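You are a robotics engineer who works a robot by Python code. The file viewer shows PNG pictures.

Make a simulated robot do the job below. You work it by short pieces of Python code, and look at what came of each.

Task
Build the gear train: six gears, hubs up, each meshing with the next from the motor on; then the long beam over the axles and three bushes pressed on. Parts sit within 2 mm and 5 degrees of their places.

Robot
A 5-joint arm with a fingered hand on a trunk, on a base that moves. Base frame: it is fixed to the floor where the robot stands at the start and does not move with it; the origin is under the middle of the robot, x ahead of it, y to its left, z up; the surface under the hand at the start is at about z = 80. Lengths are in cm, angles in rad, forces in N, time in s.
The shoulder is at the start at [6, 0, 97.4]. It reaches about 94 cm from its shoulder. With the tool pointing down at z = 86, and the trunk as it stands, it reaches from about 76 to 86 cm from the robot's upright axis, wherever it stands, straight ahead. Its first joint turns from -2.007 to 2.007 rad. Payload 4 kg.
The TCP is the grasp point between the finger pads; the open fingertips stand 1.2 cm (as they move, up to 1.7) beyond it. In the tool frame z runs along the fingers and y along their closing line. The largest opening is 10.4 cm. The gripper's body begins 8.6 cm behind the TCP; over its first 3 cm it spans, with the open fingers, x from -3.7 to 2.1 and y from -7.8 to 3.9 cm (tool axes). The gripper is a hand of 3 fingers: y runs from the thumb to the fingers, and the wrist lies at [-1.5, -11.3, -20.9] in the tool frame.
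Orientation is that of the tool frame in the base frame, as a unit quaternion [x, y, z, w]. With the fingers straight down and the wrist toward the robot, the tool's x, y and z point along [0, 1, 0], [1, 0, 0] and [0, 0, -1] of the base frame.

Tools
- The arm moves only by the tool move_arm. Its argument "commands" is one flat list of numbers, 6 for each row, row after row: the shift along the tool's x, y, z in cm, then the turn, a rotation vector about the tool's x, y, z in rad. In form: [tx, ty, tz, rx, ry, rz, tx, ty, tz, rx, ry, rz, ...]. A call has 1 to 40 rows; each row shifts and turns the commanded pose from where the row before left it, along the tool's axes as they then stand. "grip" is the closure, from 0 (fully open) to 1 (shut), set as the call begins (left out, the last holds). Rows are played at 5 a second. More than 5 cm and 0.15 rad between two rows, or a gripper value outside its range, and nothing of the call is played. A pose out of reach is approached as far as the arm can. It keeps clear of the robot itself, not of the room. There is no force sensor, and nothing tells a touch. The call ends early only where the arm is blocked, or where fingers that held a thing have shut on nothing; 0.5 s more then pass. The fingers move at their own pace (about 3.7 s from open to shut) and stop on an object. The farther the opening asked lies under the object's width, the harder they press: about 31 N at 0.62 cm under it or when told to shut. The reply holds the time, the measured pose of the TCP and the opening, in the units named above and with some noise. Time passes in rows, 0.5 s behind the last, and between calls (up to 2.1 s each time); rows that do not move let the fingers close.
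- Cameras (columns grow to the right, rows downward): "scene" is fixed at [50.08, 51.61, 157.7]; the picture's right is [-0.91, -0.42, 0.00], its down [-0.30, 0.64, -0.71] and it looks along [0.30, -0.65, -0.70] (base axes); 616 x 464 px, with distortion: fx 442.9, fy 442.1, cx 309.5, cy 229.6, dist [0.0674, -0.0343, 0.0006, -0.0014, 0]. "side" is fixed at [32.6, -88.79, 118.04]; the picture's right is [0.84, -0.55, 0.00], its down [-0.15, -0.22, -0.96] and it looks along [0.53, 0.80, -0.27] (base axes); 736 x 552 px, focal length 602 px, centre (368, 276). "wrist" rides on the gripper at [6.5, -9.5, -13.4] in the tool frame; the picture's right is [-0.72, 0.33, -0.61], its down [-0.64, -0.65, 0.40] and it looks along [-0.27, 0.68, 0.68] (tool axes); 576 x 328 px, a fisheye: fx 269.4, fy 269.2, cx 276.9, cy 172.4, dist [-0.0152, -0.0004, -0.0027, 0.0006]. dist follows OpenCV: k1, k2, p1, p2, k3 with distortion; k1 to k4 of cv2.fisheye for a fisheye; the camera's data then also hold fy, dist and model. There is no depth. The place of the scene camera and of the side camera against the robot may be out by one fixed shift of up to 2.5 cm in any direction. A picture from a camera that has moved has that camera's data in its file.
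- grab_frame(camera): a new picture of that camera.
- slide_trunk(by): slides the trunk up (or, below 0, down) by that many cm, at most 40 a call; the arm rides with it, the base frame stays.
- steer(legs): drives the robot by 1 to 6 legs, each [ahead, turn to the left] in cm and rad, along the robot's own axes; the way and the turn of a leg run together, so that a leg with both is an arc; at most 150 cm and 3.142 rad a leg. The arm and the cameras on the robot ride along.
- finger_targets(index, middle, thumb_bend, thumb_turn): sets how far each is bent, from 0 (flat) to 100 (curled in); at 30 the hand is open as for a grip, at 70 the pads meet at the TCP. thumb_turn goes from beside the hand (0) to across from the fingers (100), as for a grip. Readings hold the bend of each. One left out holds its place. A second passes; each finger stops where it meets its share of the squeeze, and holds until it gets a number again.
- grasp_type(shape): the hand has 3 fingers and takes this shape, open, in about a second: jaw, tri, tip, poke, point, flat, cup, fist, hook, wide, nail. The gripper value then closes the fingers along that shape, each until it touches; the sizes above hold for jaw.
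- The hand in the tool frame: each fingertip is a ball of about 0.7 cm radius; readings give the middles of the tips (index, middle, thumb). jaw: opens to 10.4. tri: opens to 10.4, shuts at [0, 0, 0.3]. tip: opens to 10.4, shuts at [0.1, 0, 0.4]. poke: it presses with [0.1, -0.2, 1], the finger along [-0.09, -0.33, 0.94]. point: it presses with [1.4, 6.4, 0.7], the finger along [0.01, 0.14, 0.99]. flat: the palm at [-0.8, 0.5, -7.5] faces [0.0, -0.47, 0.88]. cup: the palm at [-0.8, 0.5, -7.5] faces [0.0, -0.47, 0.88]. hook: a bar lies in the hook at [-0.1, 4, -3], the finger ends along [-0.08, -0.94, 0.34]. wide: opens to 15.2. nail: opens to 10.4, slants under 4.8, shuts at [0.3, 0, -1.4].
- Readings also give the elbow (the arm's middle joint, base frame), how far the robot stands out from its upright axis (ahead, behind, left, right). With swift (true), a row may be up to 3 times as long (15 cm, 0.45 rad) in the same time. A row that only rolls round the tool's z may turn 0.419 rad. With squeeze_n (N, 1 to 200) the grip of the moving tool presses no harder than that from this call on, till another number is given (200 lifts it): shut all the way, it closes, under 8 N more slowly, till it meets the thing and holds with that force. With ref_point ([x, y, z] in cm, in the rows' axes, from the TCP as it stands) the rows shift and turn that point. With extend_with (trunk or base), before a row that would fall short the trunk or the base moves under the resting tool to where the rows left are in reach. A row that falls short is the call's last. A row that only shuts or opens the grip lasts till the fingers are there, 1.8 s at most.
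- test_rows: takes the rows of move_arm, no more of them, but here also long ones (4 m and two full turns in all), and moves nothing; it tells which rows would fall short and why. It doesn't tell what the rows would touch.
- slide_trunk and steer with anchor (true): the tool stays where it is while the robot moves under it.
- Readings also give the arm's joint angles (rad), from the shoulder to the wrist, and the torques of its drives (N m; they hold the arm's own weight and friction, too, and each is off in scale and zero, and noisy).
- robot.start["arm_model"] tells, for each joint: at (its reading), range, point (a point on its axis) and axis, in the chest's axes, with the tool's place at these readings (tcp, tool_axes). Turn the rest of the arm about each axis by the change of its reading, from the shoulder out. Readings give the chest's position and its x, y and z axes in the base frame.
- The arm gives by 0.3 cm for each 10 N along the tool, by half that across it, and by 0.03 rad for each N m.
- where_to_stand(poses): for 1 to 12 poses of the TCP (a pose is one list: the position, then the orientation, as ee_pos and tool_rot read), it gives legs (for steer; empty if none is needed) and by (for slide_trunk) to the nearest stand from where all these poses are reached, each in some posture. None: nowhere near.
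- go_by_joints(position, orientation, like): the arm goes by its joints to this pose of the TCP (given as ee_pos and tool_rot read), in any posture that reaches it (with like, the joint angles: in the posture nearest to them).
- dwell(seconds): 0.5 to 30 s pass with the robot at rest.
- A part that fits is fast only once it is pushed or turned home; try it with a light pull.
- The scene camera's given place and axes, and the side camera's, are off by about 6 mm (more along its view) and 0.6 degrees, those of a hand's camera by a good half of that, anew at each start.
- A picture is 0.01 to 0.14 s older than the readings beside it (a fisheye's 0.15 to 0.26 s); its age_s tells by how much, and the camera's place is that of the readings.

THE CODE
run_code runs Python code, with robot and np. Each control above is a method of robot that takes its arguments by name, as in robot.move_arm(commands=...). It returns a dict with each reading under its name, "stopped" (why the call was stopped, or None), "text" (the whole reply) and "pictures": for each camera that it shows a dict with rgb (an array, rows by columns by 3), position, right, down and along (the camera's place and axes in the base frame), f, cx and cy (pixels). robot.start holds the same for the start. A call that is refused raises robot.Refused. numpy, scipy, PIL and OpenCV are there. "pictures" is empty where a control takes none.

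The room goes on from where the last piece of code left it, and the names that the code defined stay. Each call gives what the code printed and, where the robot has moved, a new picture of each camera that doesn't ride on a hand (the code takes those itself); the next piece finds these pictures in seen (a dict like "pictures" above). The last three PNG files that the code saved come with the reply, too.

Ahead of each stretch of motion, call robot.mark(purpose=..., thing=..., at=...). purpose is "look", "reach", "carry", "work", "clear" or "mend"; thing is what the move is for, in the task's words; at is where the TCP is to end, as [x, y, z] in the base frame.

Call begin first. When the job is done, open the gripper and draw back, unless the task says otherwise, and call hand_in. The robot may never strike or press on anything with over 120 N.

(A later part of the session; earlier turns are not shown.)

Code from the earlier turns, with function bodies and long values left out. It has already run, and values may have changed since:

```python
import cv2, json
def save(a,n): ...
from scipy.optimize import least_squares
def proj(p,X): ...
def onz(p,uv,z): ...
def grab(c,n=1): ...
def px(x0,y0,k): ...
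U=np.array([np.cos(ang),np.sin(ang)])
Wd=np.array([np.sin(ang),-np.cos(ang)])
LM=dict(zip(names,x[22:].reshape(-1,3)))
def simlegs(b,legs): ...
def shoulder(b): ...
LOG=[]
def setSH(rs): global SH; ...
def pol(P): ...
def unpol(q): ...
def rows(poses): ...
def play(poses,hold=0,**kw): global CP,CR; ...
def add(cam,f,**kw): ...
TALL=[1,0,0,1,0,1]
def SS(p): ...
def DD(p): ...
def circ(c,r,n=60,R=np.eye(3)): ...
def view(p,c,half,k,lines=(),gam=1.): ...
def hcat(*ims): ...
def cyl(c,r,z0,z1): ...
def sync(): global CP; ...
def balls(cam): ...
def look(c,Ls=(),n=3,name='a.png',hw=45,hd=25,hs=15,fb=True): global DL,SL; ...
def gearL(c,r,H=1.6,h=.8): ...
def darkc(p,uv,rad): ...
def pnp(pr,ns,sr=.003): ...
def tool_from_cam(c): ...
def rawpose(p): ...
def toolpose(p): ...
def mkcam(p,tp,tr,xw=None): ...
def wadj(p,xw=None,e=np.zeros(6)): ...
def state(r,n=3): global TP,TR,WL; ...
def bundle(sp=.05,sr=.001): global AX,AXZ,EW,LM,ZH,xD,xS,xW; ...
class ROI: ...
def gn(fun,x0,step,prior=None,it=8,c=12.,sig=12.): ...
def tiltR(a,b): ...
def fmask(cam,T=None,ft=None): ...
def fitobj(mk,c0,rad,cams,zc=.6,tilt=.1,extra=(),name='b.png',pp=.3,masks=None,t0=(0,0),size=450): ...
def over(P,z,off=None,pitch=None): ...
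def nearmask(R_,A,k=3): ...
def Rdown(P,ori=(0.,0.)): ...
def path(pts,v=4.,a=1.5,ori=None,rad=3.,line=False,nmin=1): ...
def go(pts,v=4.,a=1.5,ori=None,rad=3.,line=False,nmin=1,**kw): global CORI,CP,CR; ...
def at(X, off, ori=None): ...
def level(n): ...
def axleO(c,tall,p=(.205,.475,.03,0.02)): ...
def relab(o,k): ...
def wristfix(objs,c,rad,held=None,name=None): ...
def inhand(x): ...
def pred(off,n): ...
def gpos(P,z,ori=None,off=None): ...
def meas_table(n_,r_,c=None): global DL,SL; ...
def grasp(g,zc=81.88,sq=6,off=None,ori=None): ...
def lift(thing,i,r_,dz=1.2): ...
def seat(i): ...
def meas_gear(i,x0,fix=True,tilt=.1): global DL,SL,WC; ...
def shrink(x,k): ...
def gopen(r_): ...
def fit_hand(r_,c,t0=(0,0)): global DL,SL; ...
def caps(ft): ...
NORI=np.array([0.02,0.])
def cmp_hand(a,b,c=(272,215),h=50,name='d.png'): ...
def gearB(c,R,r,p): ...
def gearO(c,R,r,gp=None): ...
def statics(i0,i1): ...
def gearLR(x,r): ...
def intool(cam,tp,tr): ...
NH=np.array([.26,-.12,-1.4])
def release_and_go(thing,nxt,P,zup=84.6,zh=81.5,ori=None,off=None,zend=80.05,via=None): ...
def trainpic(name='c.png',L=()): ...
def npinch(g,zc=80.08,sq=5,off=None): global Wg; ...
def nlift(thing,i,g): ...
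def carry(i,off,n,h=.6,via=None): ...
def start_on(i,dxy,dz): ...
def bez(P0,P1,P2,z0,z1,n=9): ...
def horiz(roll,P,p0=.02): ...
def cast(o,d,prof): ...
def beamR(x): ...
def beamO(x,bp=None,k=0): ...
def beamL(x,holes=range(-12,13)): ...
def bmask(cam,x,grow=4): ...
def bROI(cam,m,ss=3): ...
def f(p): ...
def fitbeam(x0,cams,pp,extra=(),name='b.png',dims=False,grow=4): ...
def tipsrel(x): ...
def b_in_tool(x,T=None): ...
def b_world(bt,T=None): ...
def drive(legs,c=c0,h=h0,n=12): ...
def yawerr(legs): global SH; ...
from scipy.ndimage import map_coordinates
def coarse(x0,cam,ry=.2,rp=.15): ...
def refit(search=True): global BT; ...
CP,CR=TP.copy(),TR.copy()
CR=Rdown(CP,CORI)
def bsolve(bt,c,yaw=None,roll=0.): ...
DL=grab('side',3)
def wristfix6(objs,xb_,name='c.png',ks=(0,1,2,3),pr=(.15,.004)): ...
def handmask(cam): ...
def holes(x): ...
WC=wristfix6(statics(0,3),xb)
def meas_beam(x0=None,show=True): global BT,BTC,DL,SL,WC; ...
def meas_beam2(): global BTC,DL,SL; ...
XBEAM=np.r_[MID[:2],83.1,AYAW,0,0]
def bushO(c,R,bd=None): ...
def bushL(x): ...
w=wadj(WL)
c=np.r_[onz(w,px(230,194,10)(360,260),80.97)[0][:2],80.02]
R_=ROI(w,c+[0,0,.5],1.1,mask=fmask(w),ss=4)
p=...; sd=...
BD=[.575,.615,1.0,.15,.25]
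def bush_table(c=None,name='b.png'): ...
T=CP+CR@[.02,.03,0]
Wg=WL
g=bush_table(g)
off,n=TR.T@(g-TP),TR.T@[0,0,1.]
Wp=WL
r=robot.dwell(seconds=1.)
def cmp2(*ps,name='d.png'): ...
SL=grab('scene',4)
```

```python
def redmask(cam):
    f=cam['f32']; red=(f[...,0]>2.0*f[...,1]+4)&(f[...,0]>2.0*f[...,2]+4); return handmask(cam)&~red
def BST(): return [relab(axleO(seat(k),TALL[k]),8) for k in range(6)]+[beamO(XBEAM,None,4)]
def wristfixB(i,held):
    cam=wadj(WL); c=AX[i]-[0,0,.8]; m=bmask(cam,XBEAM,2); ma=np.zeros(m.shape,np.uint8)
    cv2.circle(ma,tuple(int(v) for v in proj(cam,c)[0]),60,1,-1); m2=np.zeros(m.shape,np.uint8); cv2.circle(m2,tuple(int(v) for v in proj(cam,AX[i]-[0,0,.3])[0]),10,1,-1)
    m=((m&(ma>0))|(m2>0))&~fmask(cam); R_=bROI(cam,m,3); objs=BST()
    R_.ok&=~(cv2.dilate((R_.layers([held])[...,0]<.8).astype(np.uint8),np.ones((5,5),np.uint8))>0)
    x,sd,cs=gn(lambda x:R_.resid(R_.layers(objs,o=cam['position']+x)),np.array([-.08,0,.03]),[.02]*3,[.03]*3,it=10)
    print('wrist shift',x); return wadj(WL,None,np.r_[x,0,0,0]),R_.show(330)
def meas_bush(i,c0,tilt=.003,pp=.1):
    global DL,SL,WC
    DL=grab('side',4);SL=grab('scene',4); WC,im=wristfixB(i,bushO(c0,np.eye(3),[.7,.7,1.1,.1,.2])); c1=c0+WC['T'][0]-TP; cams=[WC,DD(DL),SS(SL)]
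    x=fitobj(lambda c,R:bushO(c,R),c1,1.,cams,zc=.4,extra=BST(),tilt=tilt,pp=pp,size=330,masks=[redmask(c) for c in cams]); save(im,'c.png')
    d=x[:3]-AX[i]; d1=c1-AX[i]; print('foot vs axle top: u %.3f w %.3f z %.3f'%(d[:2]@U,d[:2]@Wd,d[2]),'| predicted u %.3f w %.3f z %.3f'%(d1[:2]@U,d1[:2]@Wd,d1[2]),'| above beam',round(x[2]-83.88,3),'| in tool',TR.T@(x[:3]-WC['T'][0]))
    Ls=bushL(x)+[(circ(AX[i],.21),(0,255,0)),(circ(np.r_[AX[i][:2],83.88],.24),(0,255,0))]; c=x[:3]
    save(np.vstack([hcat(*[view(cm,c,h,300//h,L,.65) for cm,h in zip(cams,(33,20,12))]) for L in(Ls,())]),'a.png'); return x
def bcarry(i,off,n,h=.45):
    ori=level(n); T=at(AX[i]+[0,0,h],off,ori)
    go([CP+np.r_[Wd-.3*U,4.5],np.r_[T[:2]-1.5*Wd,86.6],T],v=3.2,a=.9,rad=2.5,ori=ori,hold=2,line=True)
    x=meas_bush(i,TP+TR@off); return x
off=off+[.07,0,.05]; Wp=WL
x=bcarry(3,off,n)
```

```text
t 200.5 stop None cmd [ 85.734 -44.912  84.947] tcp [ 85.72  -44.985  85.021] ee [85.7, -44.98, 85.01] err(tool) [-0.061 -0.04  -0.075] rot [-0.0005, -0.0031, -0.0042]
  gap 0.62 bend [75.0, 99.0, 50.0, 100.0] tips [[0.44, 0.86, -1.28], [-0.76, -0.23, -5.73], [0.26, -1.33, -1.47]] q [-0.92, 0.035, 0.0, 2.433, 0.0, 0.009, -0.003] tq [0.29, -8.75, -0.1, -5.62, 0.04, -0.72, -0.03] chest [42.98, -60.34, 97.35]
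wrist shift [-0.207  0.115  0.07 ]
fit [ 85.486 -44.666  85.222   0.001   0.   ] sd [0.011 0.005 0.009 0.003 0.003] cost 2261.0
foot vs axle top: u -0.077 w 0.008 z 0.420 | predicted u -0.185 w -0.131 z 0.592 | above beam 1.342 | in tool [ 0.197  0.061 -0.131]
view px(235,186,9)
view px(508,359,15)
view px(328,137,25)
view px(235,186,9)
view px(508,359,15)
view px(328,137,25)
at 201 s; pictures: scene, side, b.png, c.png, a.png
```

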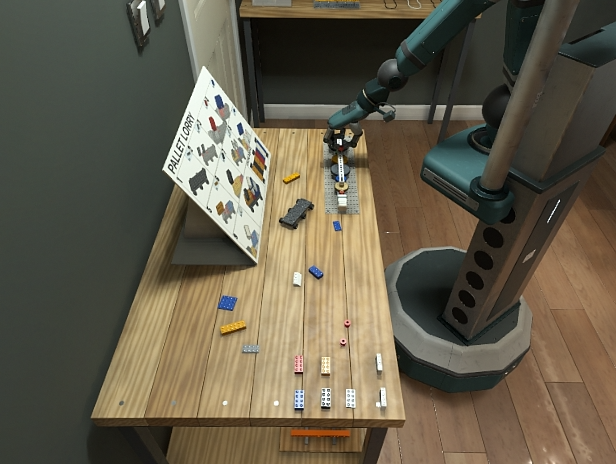

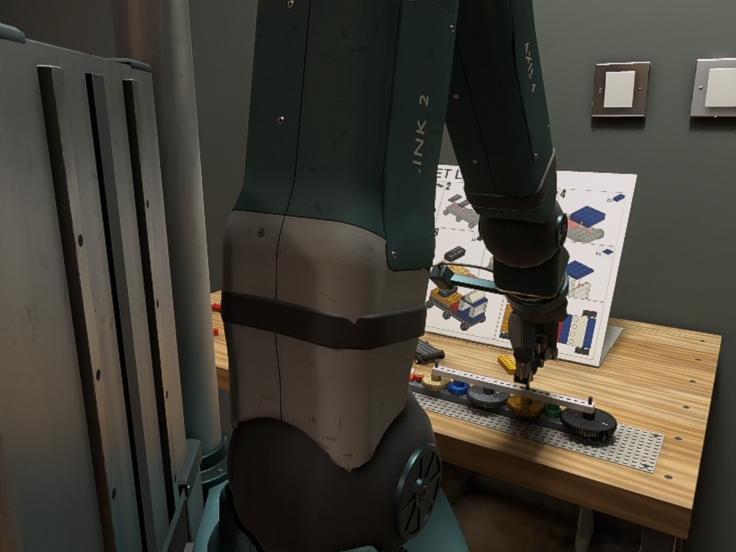

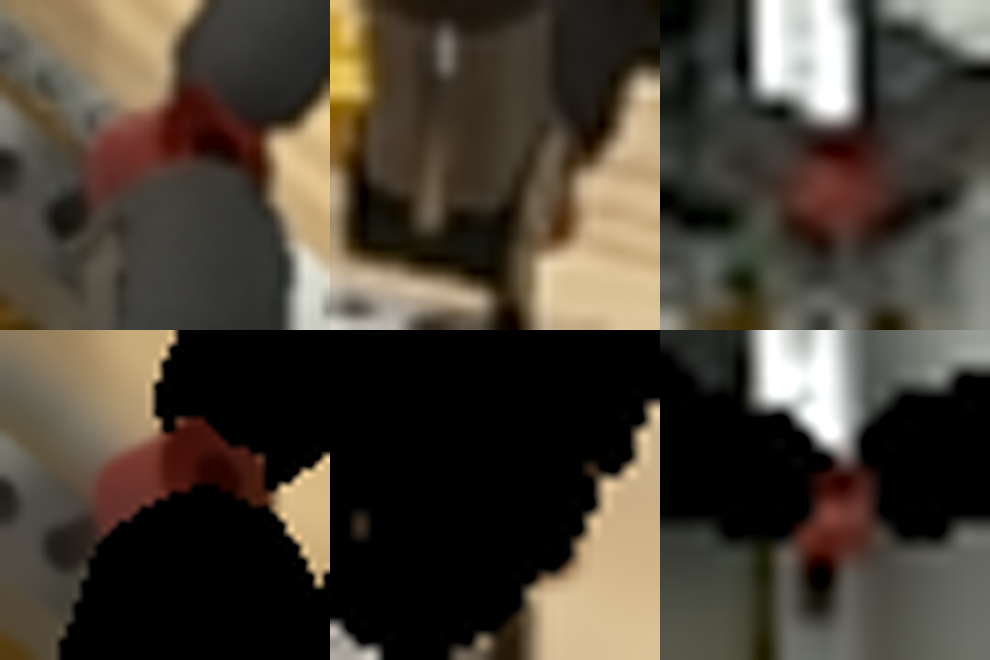

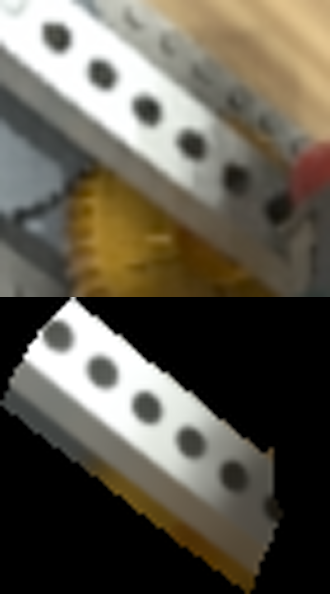

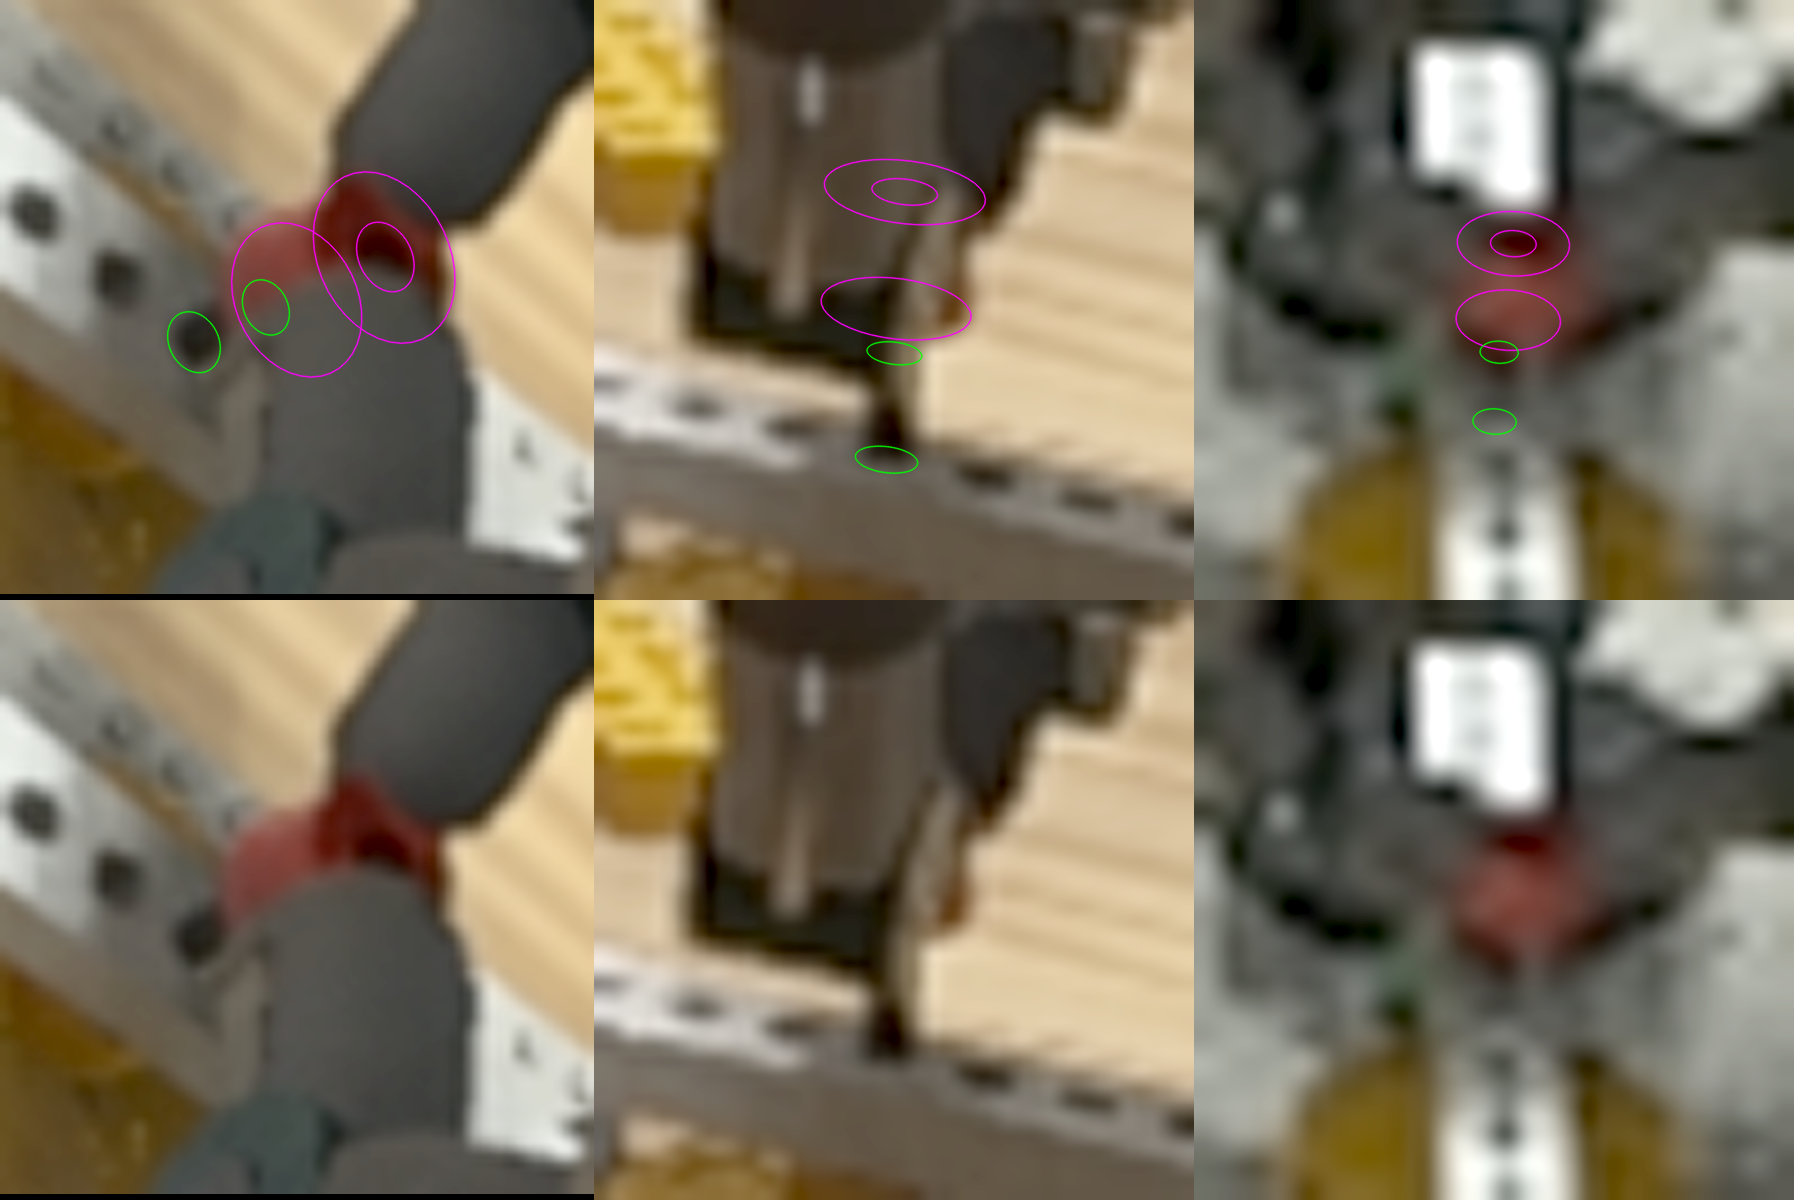

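```python
from scipy.optimize import minimize
def imshift(A,B,m,s0=(0,0)):
    ys,xs=np.nonzero(m); Ga=cv2.GaussianBlur(np.log(A['f32'].mean(-1)+15),(0,0),.7); Gb=cv2.GaussianBlur(np.log(B['f32'].mean(-1)+15),(0,0),.7)
    Ga=Ga-cv2.GaussianBlur(Ga,(0,0),3); Gb=Gb-cv2.GaussianBlur(Gb,(0,0),3); a=Ga[ys,xs]
    f=lambda s:-np.corrcoef(a,map_coordinates(Gb,[ys+s[1],xs+s[0]],order=3,prefilter=False))[0,1]
    g0=min([(f((s0[0]+i,s0[1]+j)),(s0[0]+i,s0[1]+j)) for i in np.arange(-3,3.1,.5) for j in np.arange(-3,3.1,.5)])[1]
    o=minimize(f,g0,method='Nelder-Mead',options=dict(initial_simplex=np.array(g0)+np.array([[0,0],[.3,0],[0,.3]]))); return o.x,-o.fun
def snap(): return dict(W=WL,D=DL,S=SL,TP=TP.copy(),TR=TR.copy(),CP=CP.copy())
def disc(cam,pts,rad):
    m=np.zeros(cam['rgb'].shape[:2],np.uint8)
    for p in pts: cv2.circle(m,tuple(int(round(v)) for v in proj(cam,p)[0]),rad,1,-1)
    return m>0
def handshift(A,B,i):
    d0=B['TP']-A['TP']; D=DD(A['D']); W=wadj(A['W']); Rm=beamR(XBEAM)
    ph=[A['TP']+A['TR']@np.array(p) for p in ((.3,-4.4,-3.5),(.3,-4.6,-5.),(.3,-4.6,-6.))]; pm=np.mean(ph,0)
    sD,cD=imshift(A['D'],B['D'],disc(D,ph,6),(proj(D,pm+d0)-proj(D,pm))[0])
    if i>0: pw=[np.r_[AX[i][:2],83.88]-Rm[:,0]*.8*k for k in (1,2,3)]
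    else: pw=[np.r_[AX[i][:2],82.3]-Rm[:,0]*2.4]
    pc=np.mean(pw,0); sW,cW=imshift(A['W'],B['W'],disc(W,pw,6 if i>0 else 12)&~fmask(W,(A['TP'],A['TR'])),(proj(W,pc-d0)-proj(W,pc))[0])
    o=least_squares(lambda d:np.r_[(proj(D,pm+d)-proj(D,pm))[0]-sD,(proj(W,pc-d)-proj(W,pc))[0]-sW],d0); d=o.x
    print('hand shift u %.3f w %.3f z %.3f'%(d[:2]@U,d[:2]@Wd,d[2]),'| readings u %.3f w %.3f z %.3f'%(d0[:2]@U,d0[:2]@Wd,d0[2]),'corr',round(cD,2),round(cW,2),'res',o.fun); return d
def wristfixB(i,held):
    cam=wadj(WL); c=AX[i]-[0,0,.8]; m=(bmask(cam,XBEAM,2)&disc(cam,[c],60))|disc(cam,[AX[i]-[0,0,.3]],10)
    R_=bROI(cam,m&~fmask(cam),3); objs=BST()
    R_.ok&=~(cv2.dilate((R_.layers([held])[...,0]<.8).astype(np.uint8),np.ones((5,5),np.uint8))>0)
    d=c-cam['position']; d/=np.linalg.norm(d); a=np.cross(d,[0,0,1]); a/=np.linalg.norm(a); B=np.c_[a,np.cross(d,a)]
    x,sd,cs=gn(lambda x:R_.resid(R_.layers(objs,o=cam['position']+B@x)),B.T@np.array([-.08,.05,-.03]),[.02]*2,[.1]*2,it=10); x=B@x
    print('wrist shift',x); return wadj(WL,None,np.r_[x,0,0,0]),R_.show(330)
S0=snap(); F0=AX[3]+np.r_[-.10*U-.035*Wd,.43]
go([CP+np.r_[.04*U+.04*Wd,-.2]],v=.12,a=.12,hold=2)
x=meas_bush(3,TP+TR@off); S1=snap(); F1=F0+handshift(S0,S1,3); d=F1-AX[3]; print(d[:2]@U,d[:2]@Wd,d[2])
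```

```text
t 201.6 stop None cmd [ 85.787 -44.931  84.747] tcp [ 85.775 -45.056  84.755] ee [85.78, -45.08, 84.73] err(tool) [-0.109 -0.061 -0.009] rot [0.0003, -0.004, -0.0053]
  gap 0.62 bend [75.0, 99.0, 50.0, 100.0] tips [[0.44, 0.86, -1.28], [-0.76, -0.23, -5.73], [0.26, -1.33, -1.47]] q [-0.92, 0.042, 0.0, 2.435, 0.0, 0.002, -0.003] tq [-0.22, -8.43, -0.14, -5.62, 0.05, -0.71, 0.03] chest [42.99, -60.34, 97.35]
wrist shift [-0.085  0.037 -0.073]
fit [ 85.415 -44.772  85.053   0.001  -0.   ] sd [0.013 0.005 0.012 0.003 0.003] cost 2064.0
foot vs axle top: u -0.186 w 0.074 z 0.251 | predicted u -0.086 w 0.078 z 0.184 | above beam 1.173 | in tool [ 0.337 -0.144 -0.375]
view px(234,186,9)
view px(508,361,15)
view px(328,138,25)
view px(234,186,9)
view px(508,361,15)
view px(328,138,25)
hand shift u -0.130 w 0.118 z -0.079 | readings u 0.020 w 0.087 z -0.266 corr 0.91 0.99 res [ 0.254 -0.153  0.178 -0.012]
-0.22983256311474262 0.08268419809697204 0.35052021543747003
at 202 s; pictures: scene, side, b.png, c.png, a.png
```

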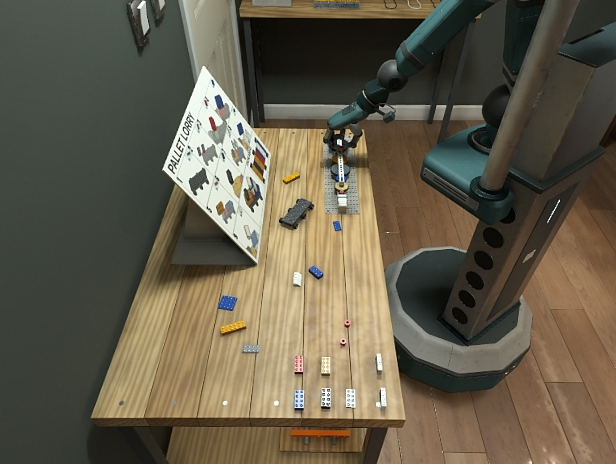

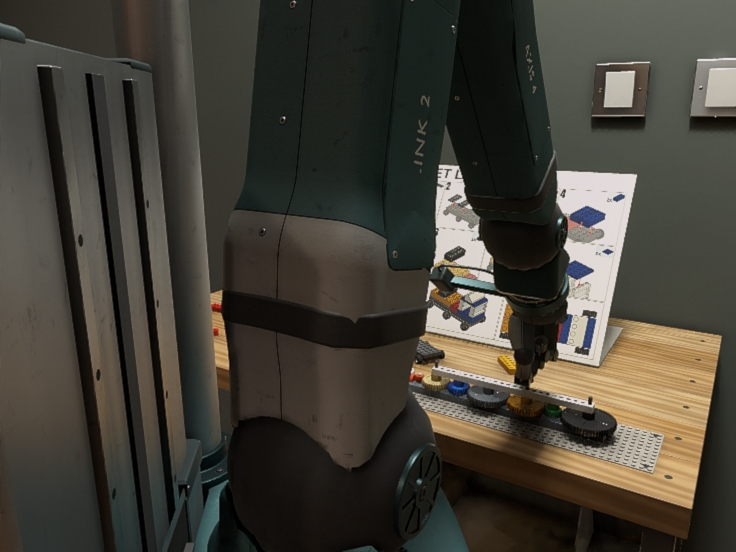

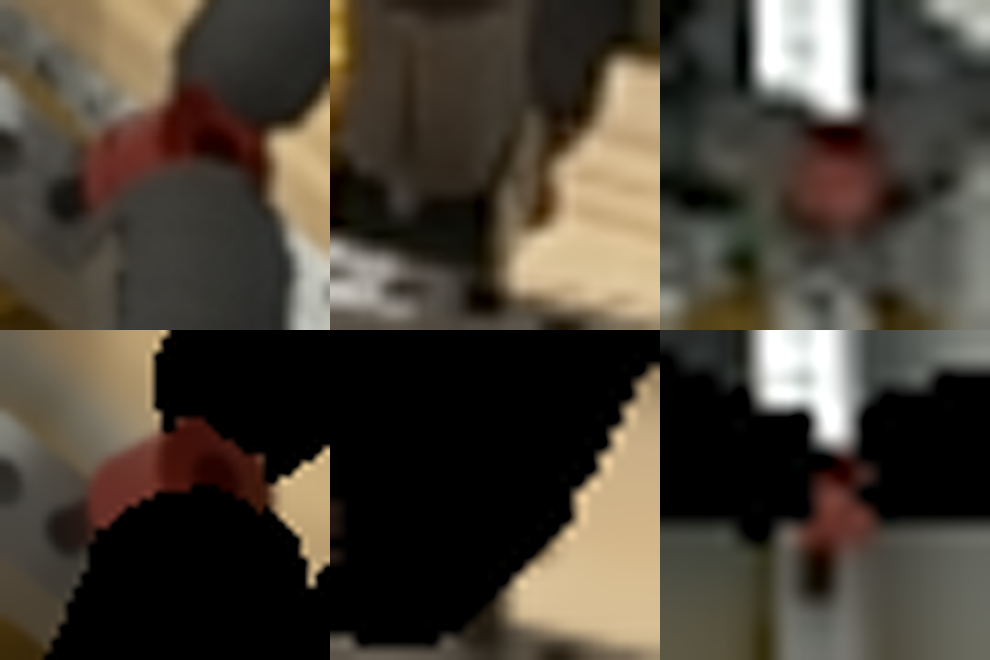

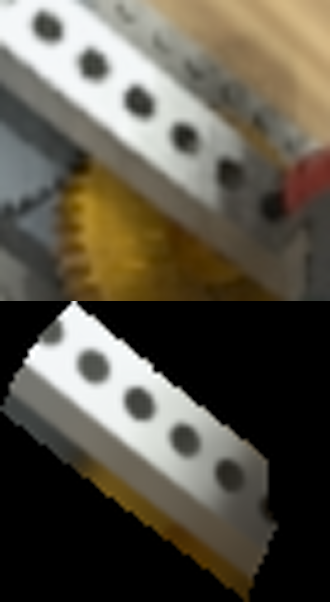

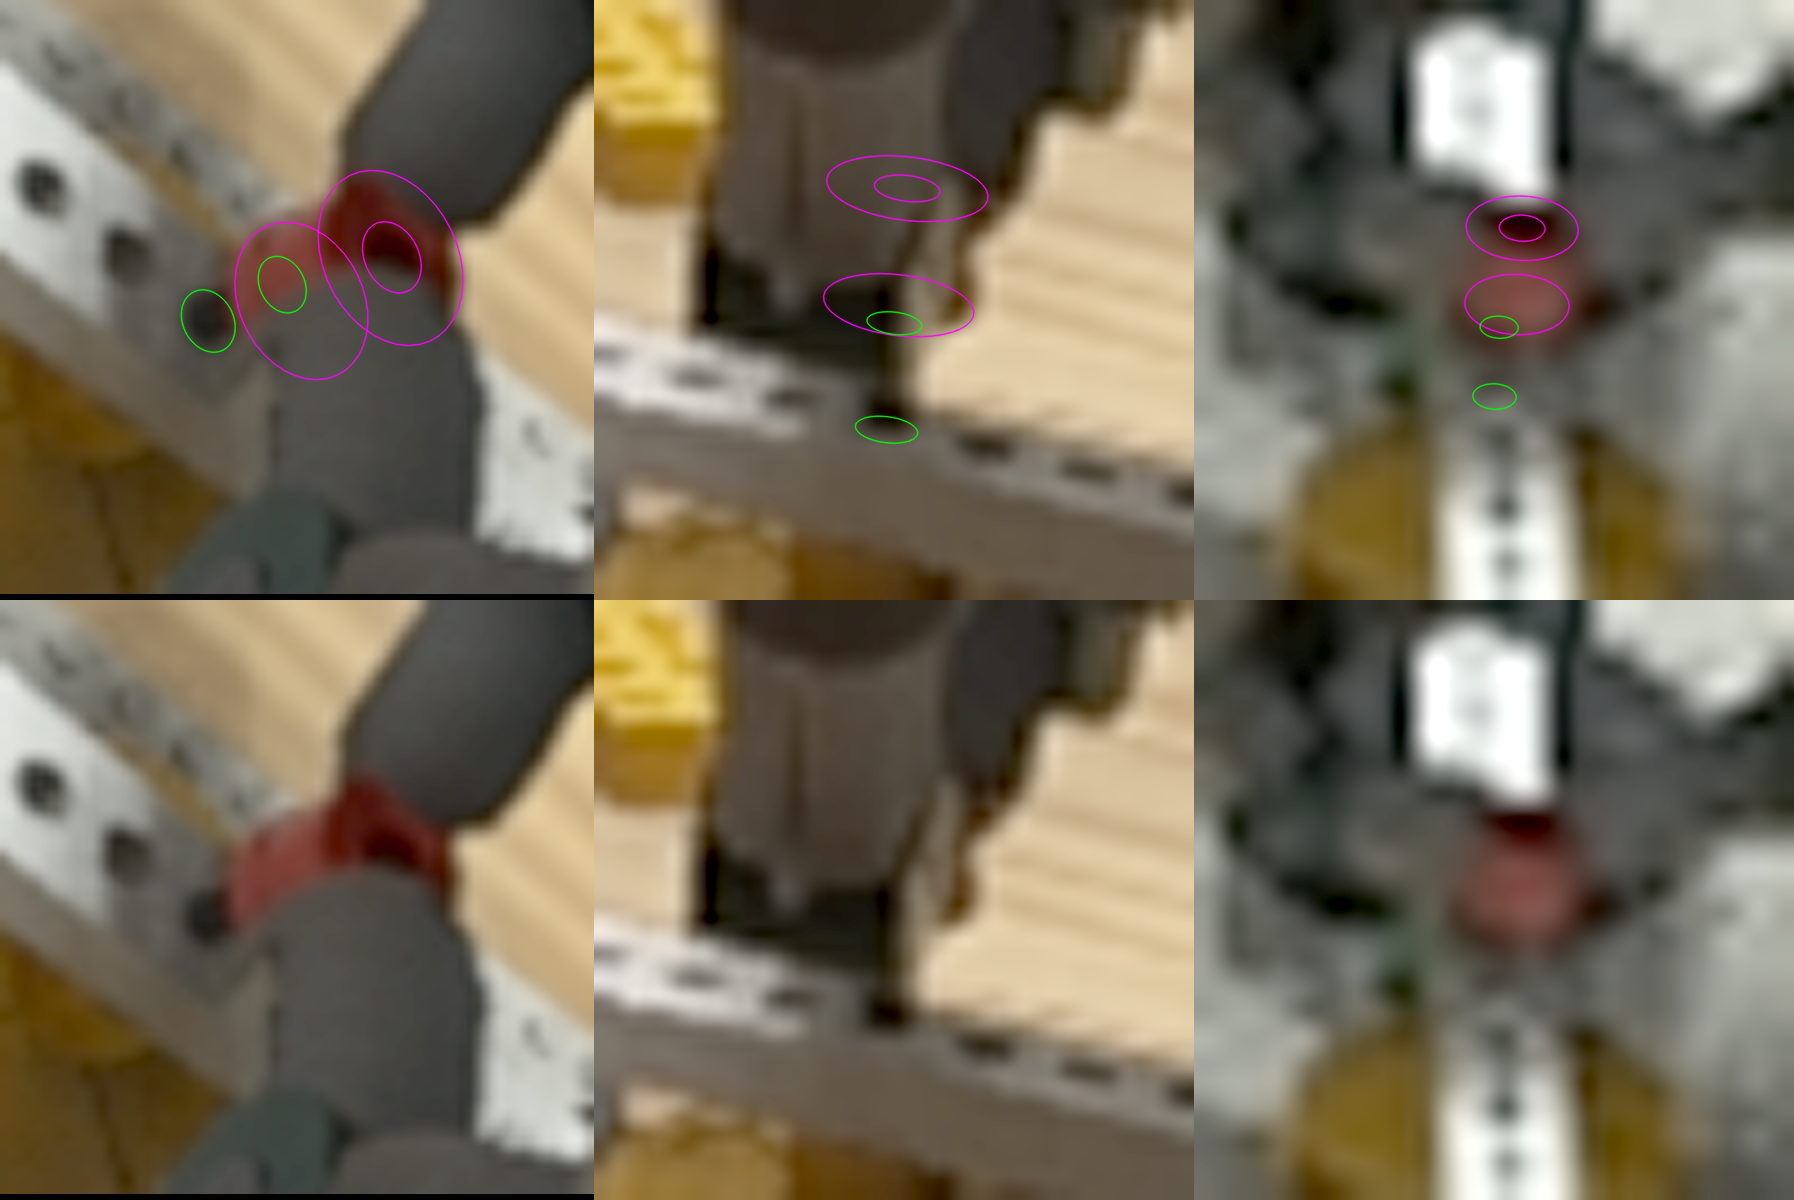

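```python
def redu(i,x):
    cam=SS(SL); c=x[:3]+[0,0,.5]; uv=proj(cam,c)[0]; f=cam['f32']; m=disc(cam,[c],5); ys,xs=np.nonzero(m)
    wt=np.clip(f[ys,xs,0]-1.25*f[ys,xs,1]-3,0,None); cx=(wt*xs).sum()/wt.sum(); k=(proj(cam,c+np.r_[U,0])-uv)[0,0]
    u=(c-AX[i])[:2]@U+(cx-uv[0])/k; print('scene blob u %.3f'%u); return u
redu(3,x)
go([CP+np.r_[.13*U-.05*Wd,-.05]],v=.1,a=.1,hold=1)
x=meas_bush(3,TP+TR@off); redu(3,x)
```

```text
scene blob u -0.254
t 202.5 stop None cmd [ 85.884 -44.832  84.697] tcp [ 85.883 -44.919  84.75 ] ee [85.9, -44.95, 84.72] err(tool) [-0.08  -0.036 -0.054] rot [0.0, -0.0031, -0.0053]
  gap 0.62 bend [75.0, 99.0, 50.0, 100.0] tips [[0.44, 0.86, -1.28], [-0.76, -0.23, -5.73], [0.26, -1.33, -1.47]] q [-0.922, 0.045, 0.0, 2.431, 0.0, 0.002, -0.002] tq [-0.29, -8.05, -0.13, -5.86, 0.07, -0.73, 0.01] chest [42.99, -60.34, 97.35]
wrist shift [-0.12   0.046 -0.101]
fit [ 85.486 -44.623  85.025   0.001   0.   ] sd [0.015 0.006 0.014 0.003 0.003] cost 2293.4
foot vs axle top: u -0.059 w -0.032 z 0.222 | predicted u 0.040 w -0.024 z 0.151 | above beam 1.145 | in tool [ 0.34  -0.144 -0.379]
view px(234,186,9)
view px(507,360,15)
view px(328,138,25)
view px(234,186,9)
view px(507,360,15)
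view px(328,138,25)
scene blob u -0.101
at 203 s; pictures: scene, side, b.png, c.png, a.png
```

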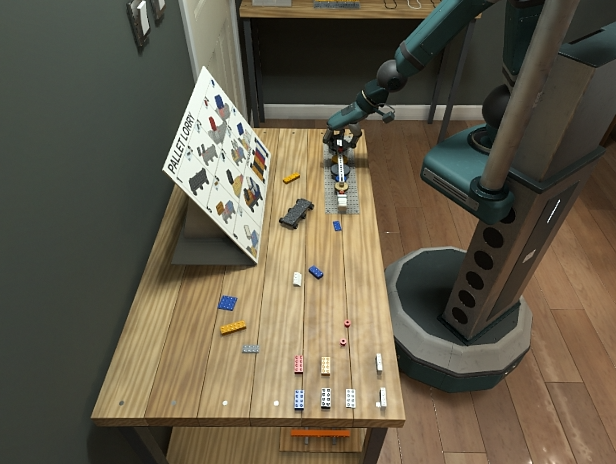

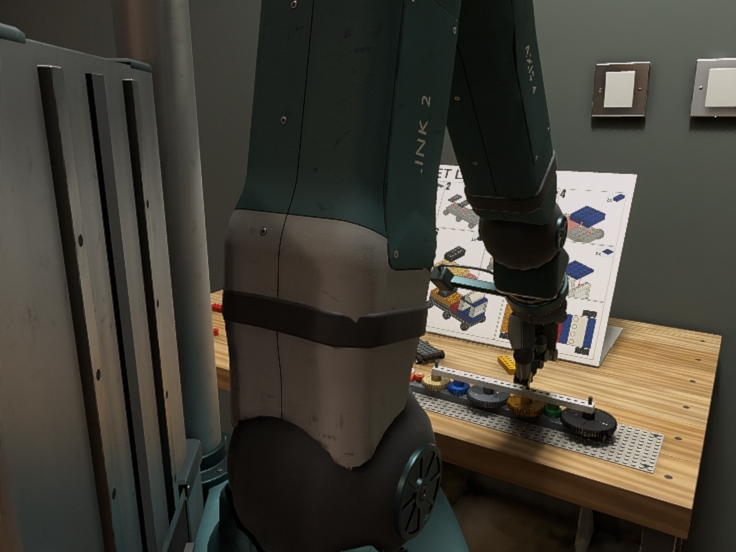

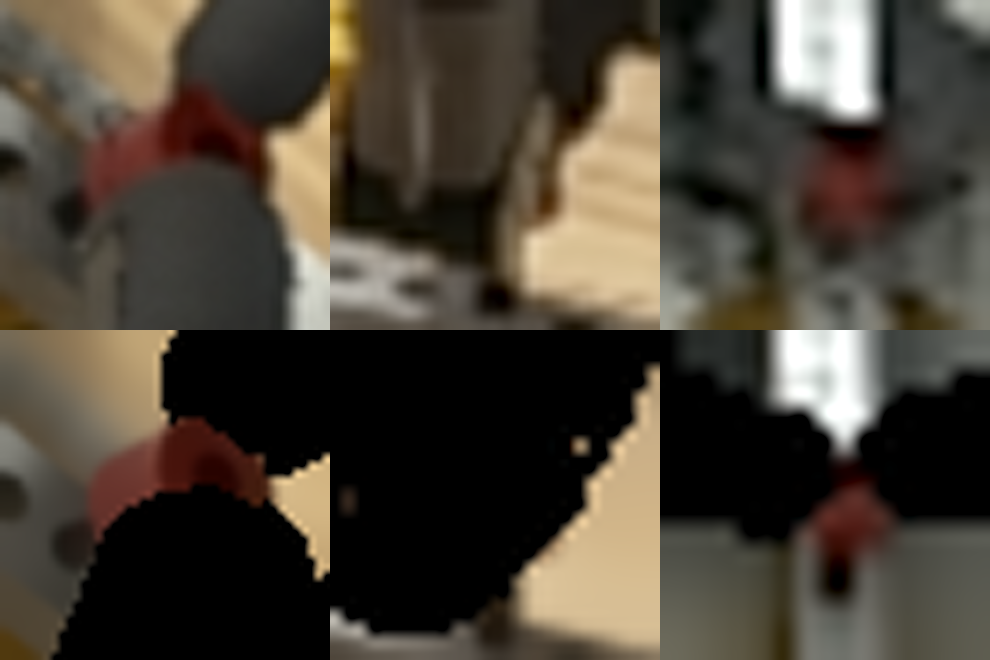

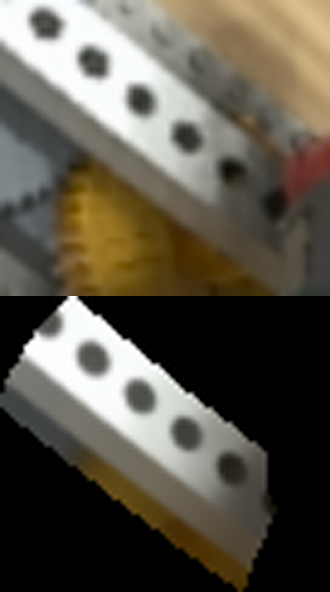

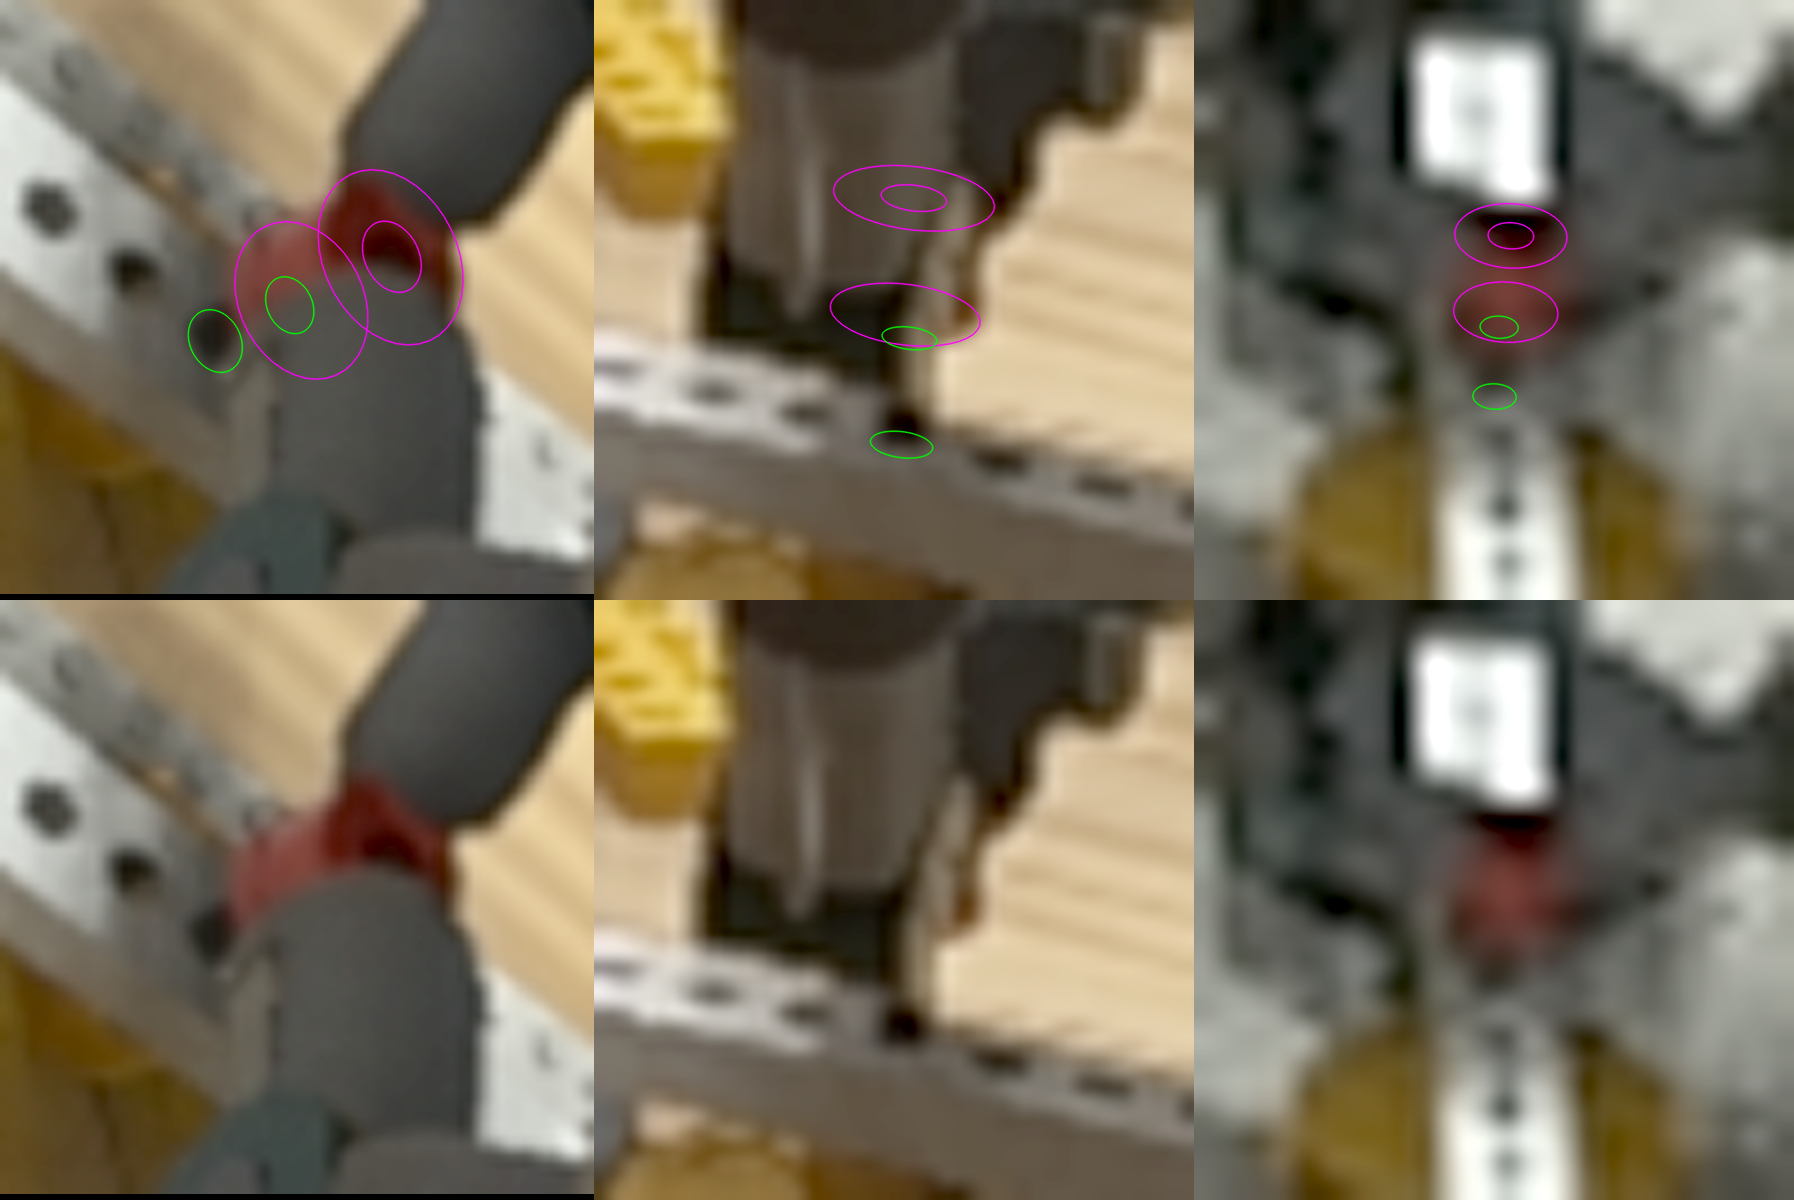

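```python
robot.mark(purpose='work',thing='first bush',at=[CP[0],CP[1],83.5])
TQ0=np.array(LOG[-1]['joint torques'])
def force(r):
    d=np.array(r['joint torques'])-TQ0; print('dtq',d.round(2),'~N',round((d[1]+d[3])/.82,1),'lag z',round(TP[2]-CP[2],3)); return (d[1]+d[3])/.82
r=go([CP+np.r_[.01*U+.03*Wd,-.08],CP+np.r_[.01*U+.03*Wd,-.45]],v=.12,a=.1,rad=.05,hold=1); force(r)
x=meas_bush(3,TP+TR@off); redu(3,x)
```

```text
t 203.8 stop None cmd [ 85.906 -44.855  84.247] tcp [ 85.887 -44.857  84.212] ee [85.89, -44.85, 84.19] err(tool) [ 0.005 -0.019  0.035] rot [0.0001, -0.0025, -0.0057]
  gap 0.62 bend [75.0, 99.0, 50.0, 100.0] tips [[0.44, 0.86, -1.28], [-0.76, -0.23, -5.73], [0.26, -1.33, -1.47]] q [-0.922, 0.061, 0.0, 2.433, 0.0, -0.016, -0.002] tq [-0.2, -8.51, -0.07, -5.23, 0.06, -0.58, 0.0] chest [42.99, -60.34, 97.35]
dtq [ 0.09 -0.46  0.06  0.63 -0.01  0.15 -0.01] ~N 0.2 lag z -0.035
wrist shift [-0.069  0.032 -0.061]
fit [ 85.554 -44.563  84.55    0.002  -0.   ] sd [0.012 0.008 0.012 0.003 0.003] cost 2360.0
foot vs axle top: u 0.028 w -0.057 z -0.253 | predicted u 0.111 w -0.044 z -0.347 | above beam 0.67 | in tool [ 0.346 -0.127 -0.402]
view px(234,185,9)
view px(507,364,15)
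view px(328,139,25)
view px(234,185,9)
view px(507,364,15)
view px(328,139,25)
scene blob u -0.032
at 204 s; pictures: scene, side, b.png, c.png, a.png
```

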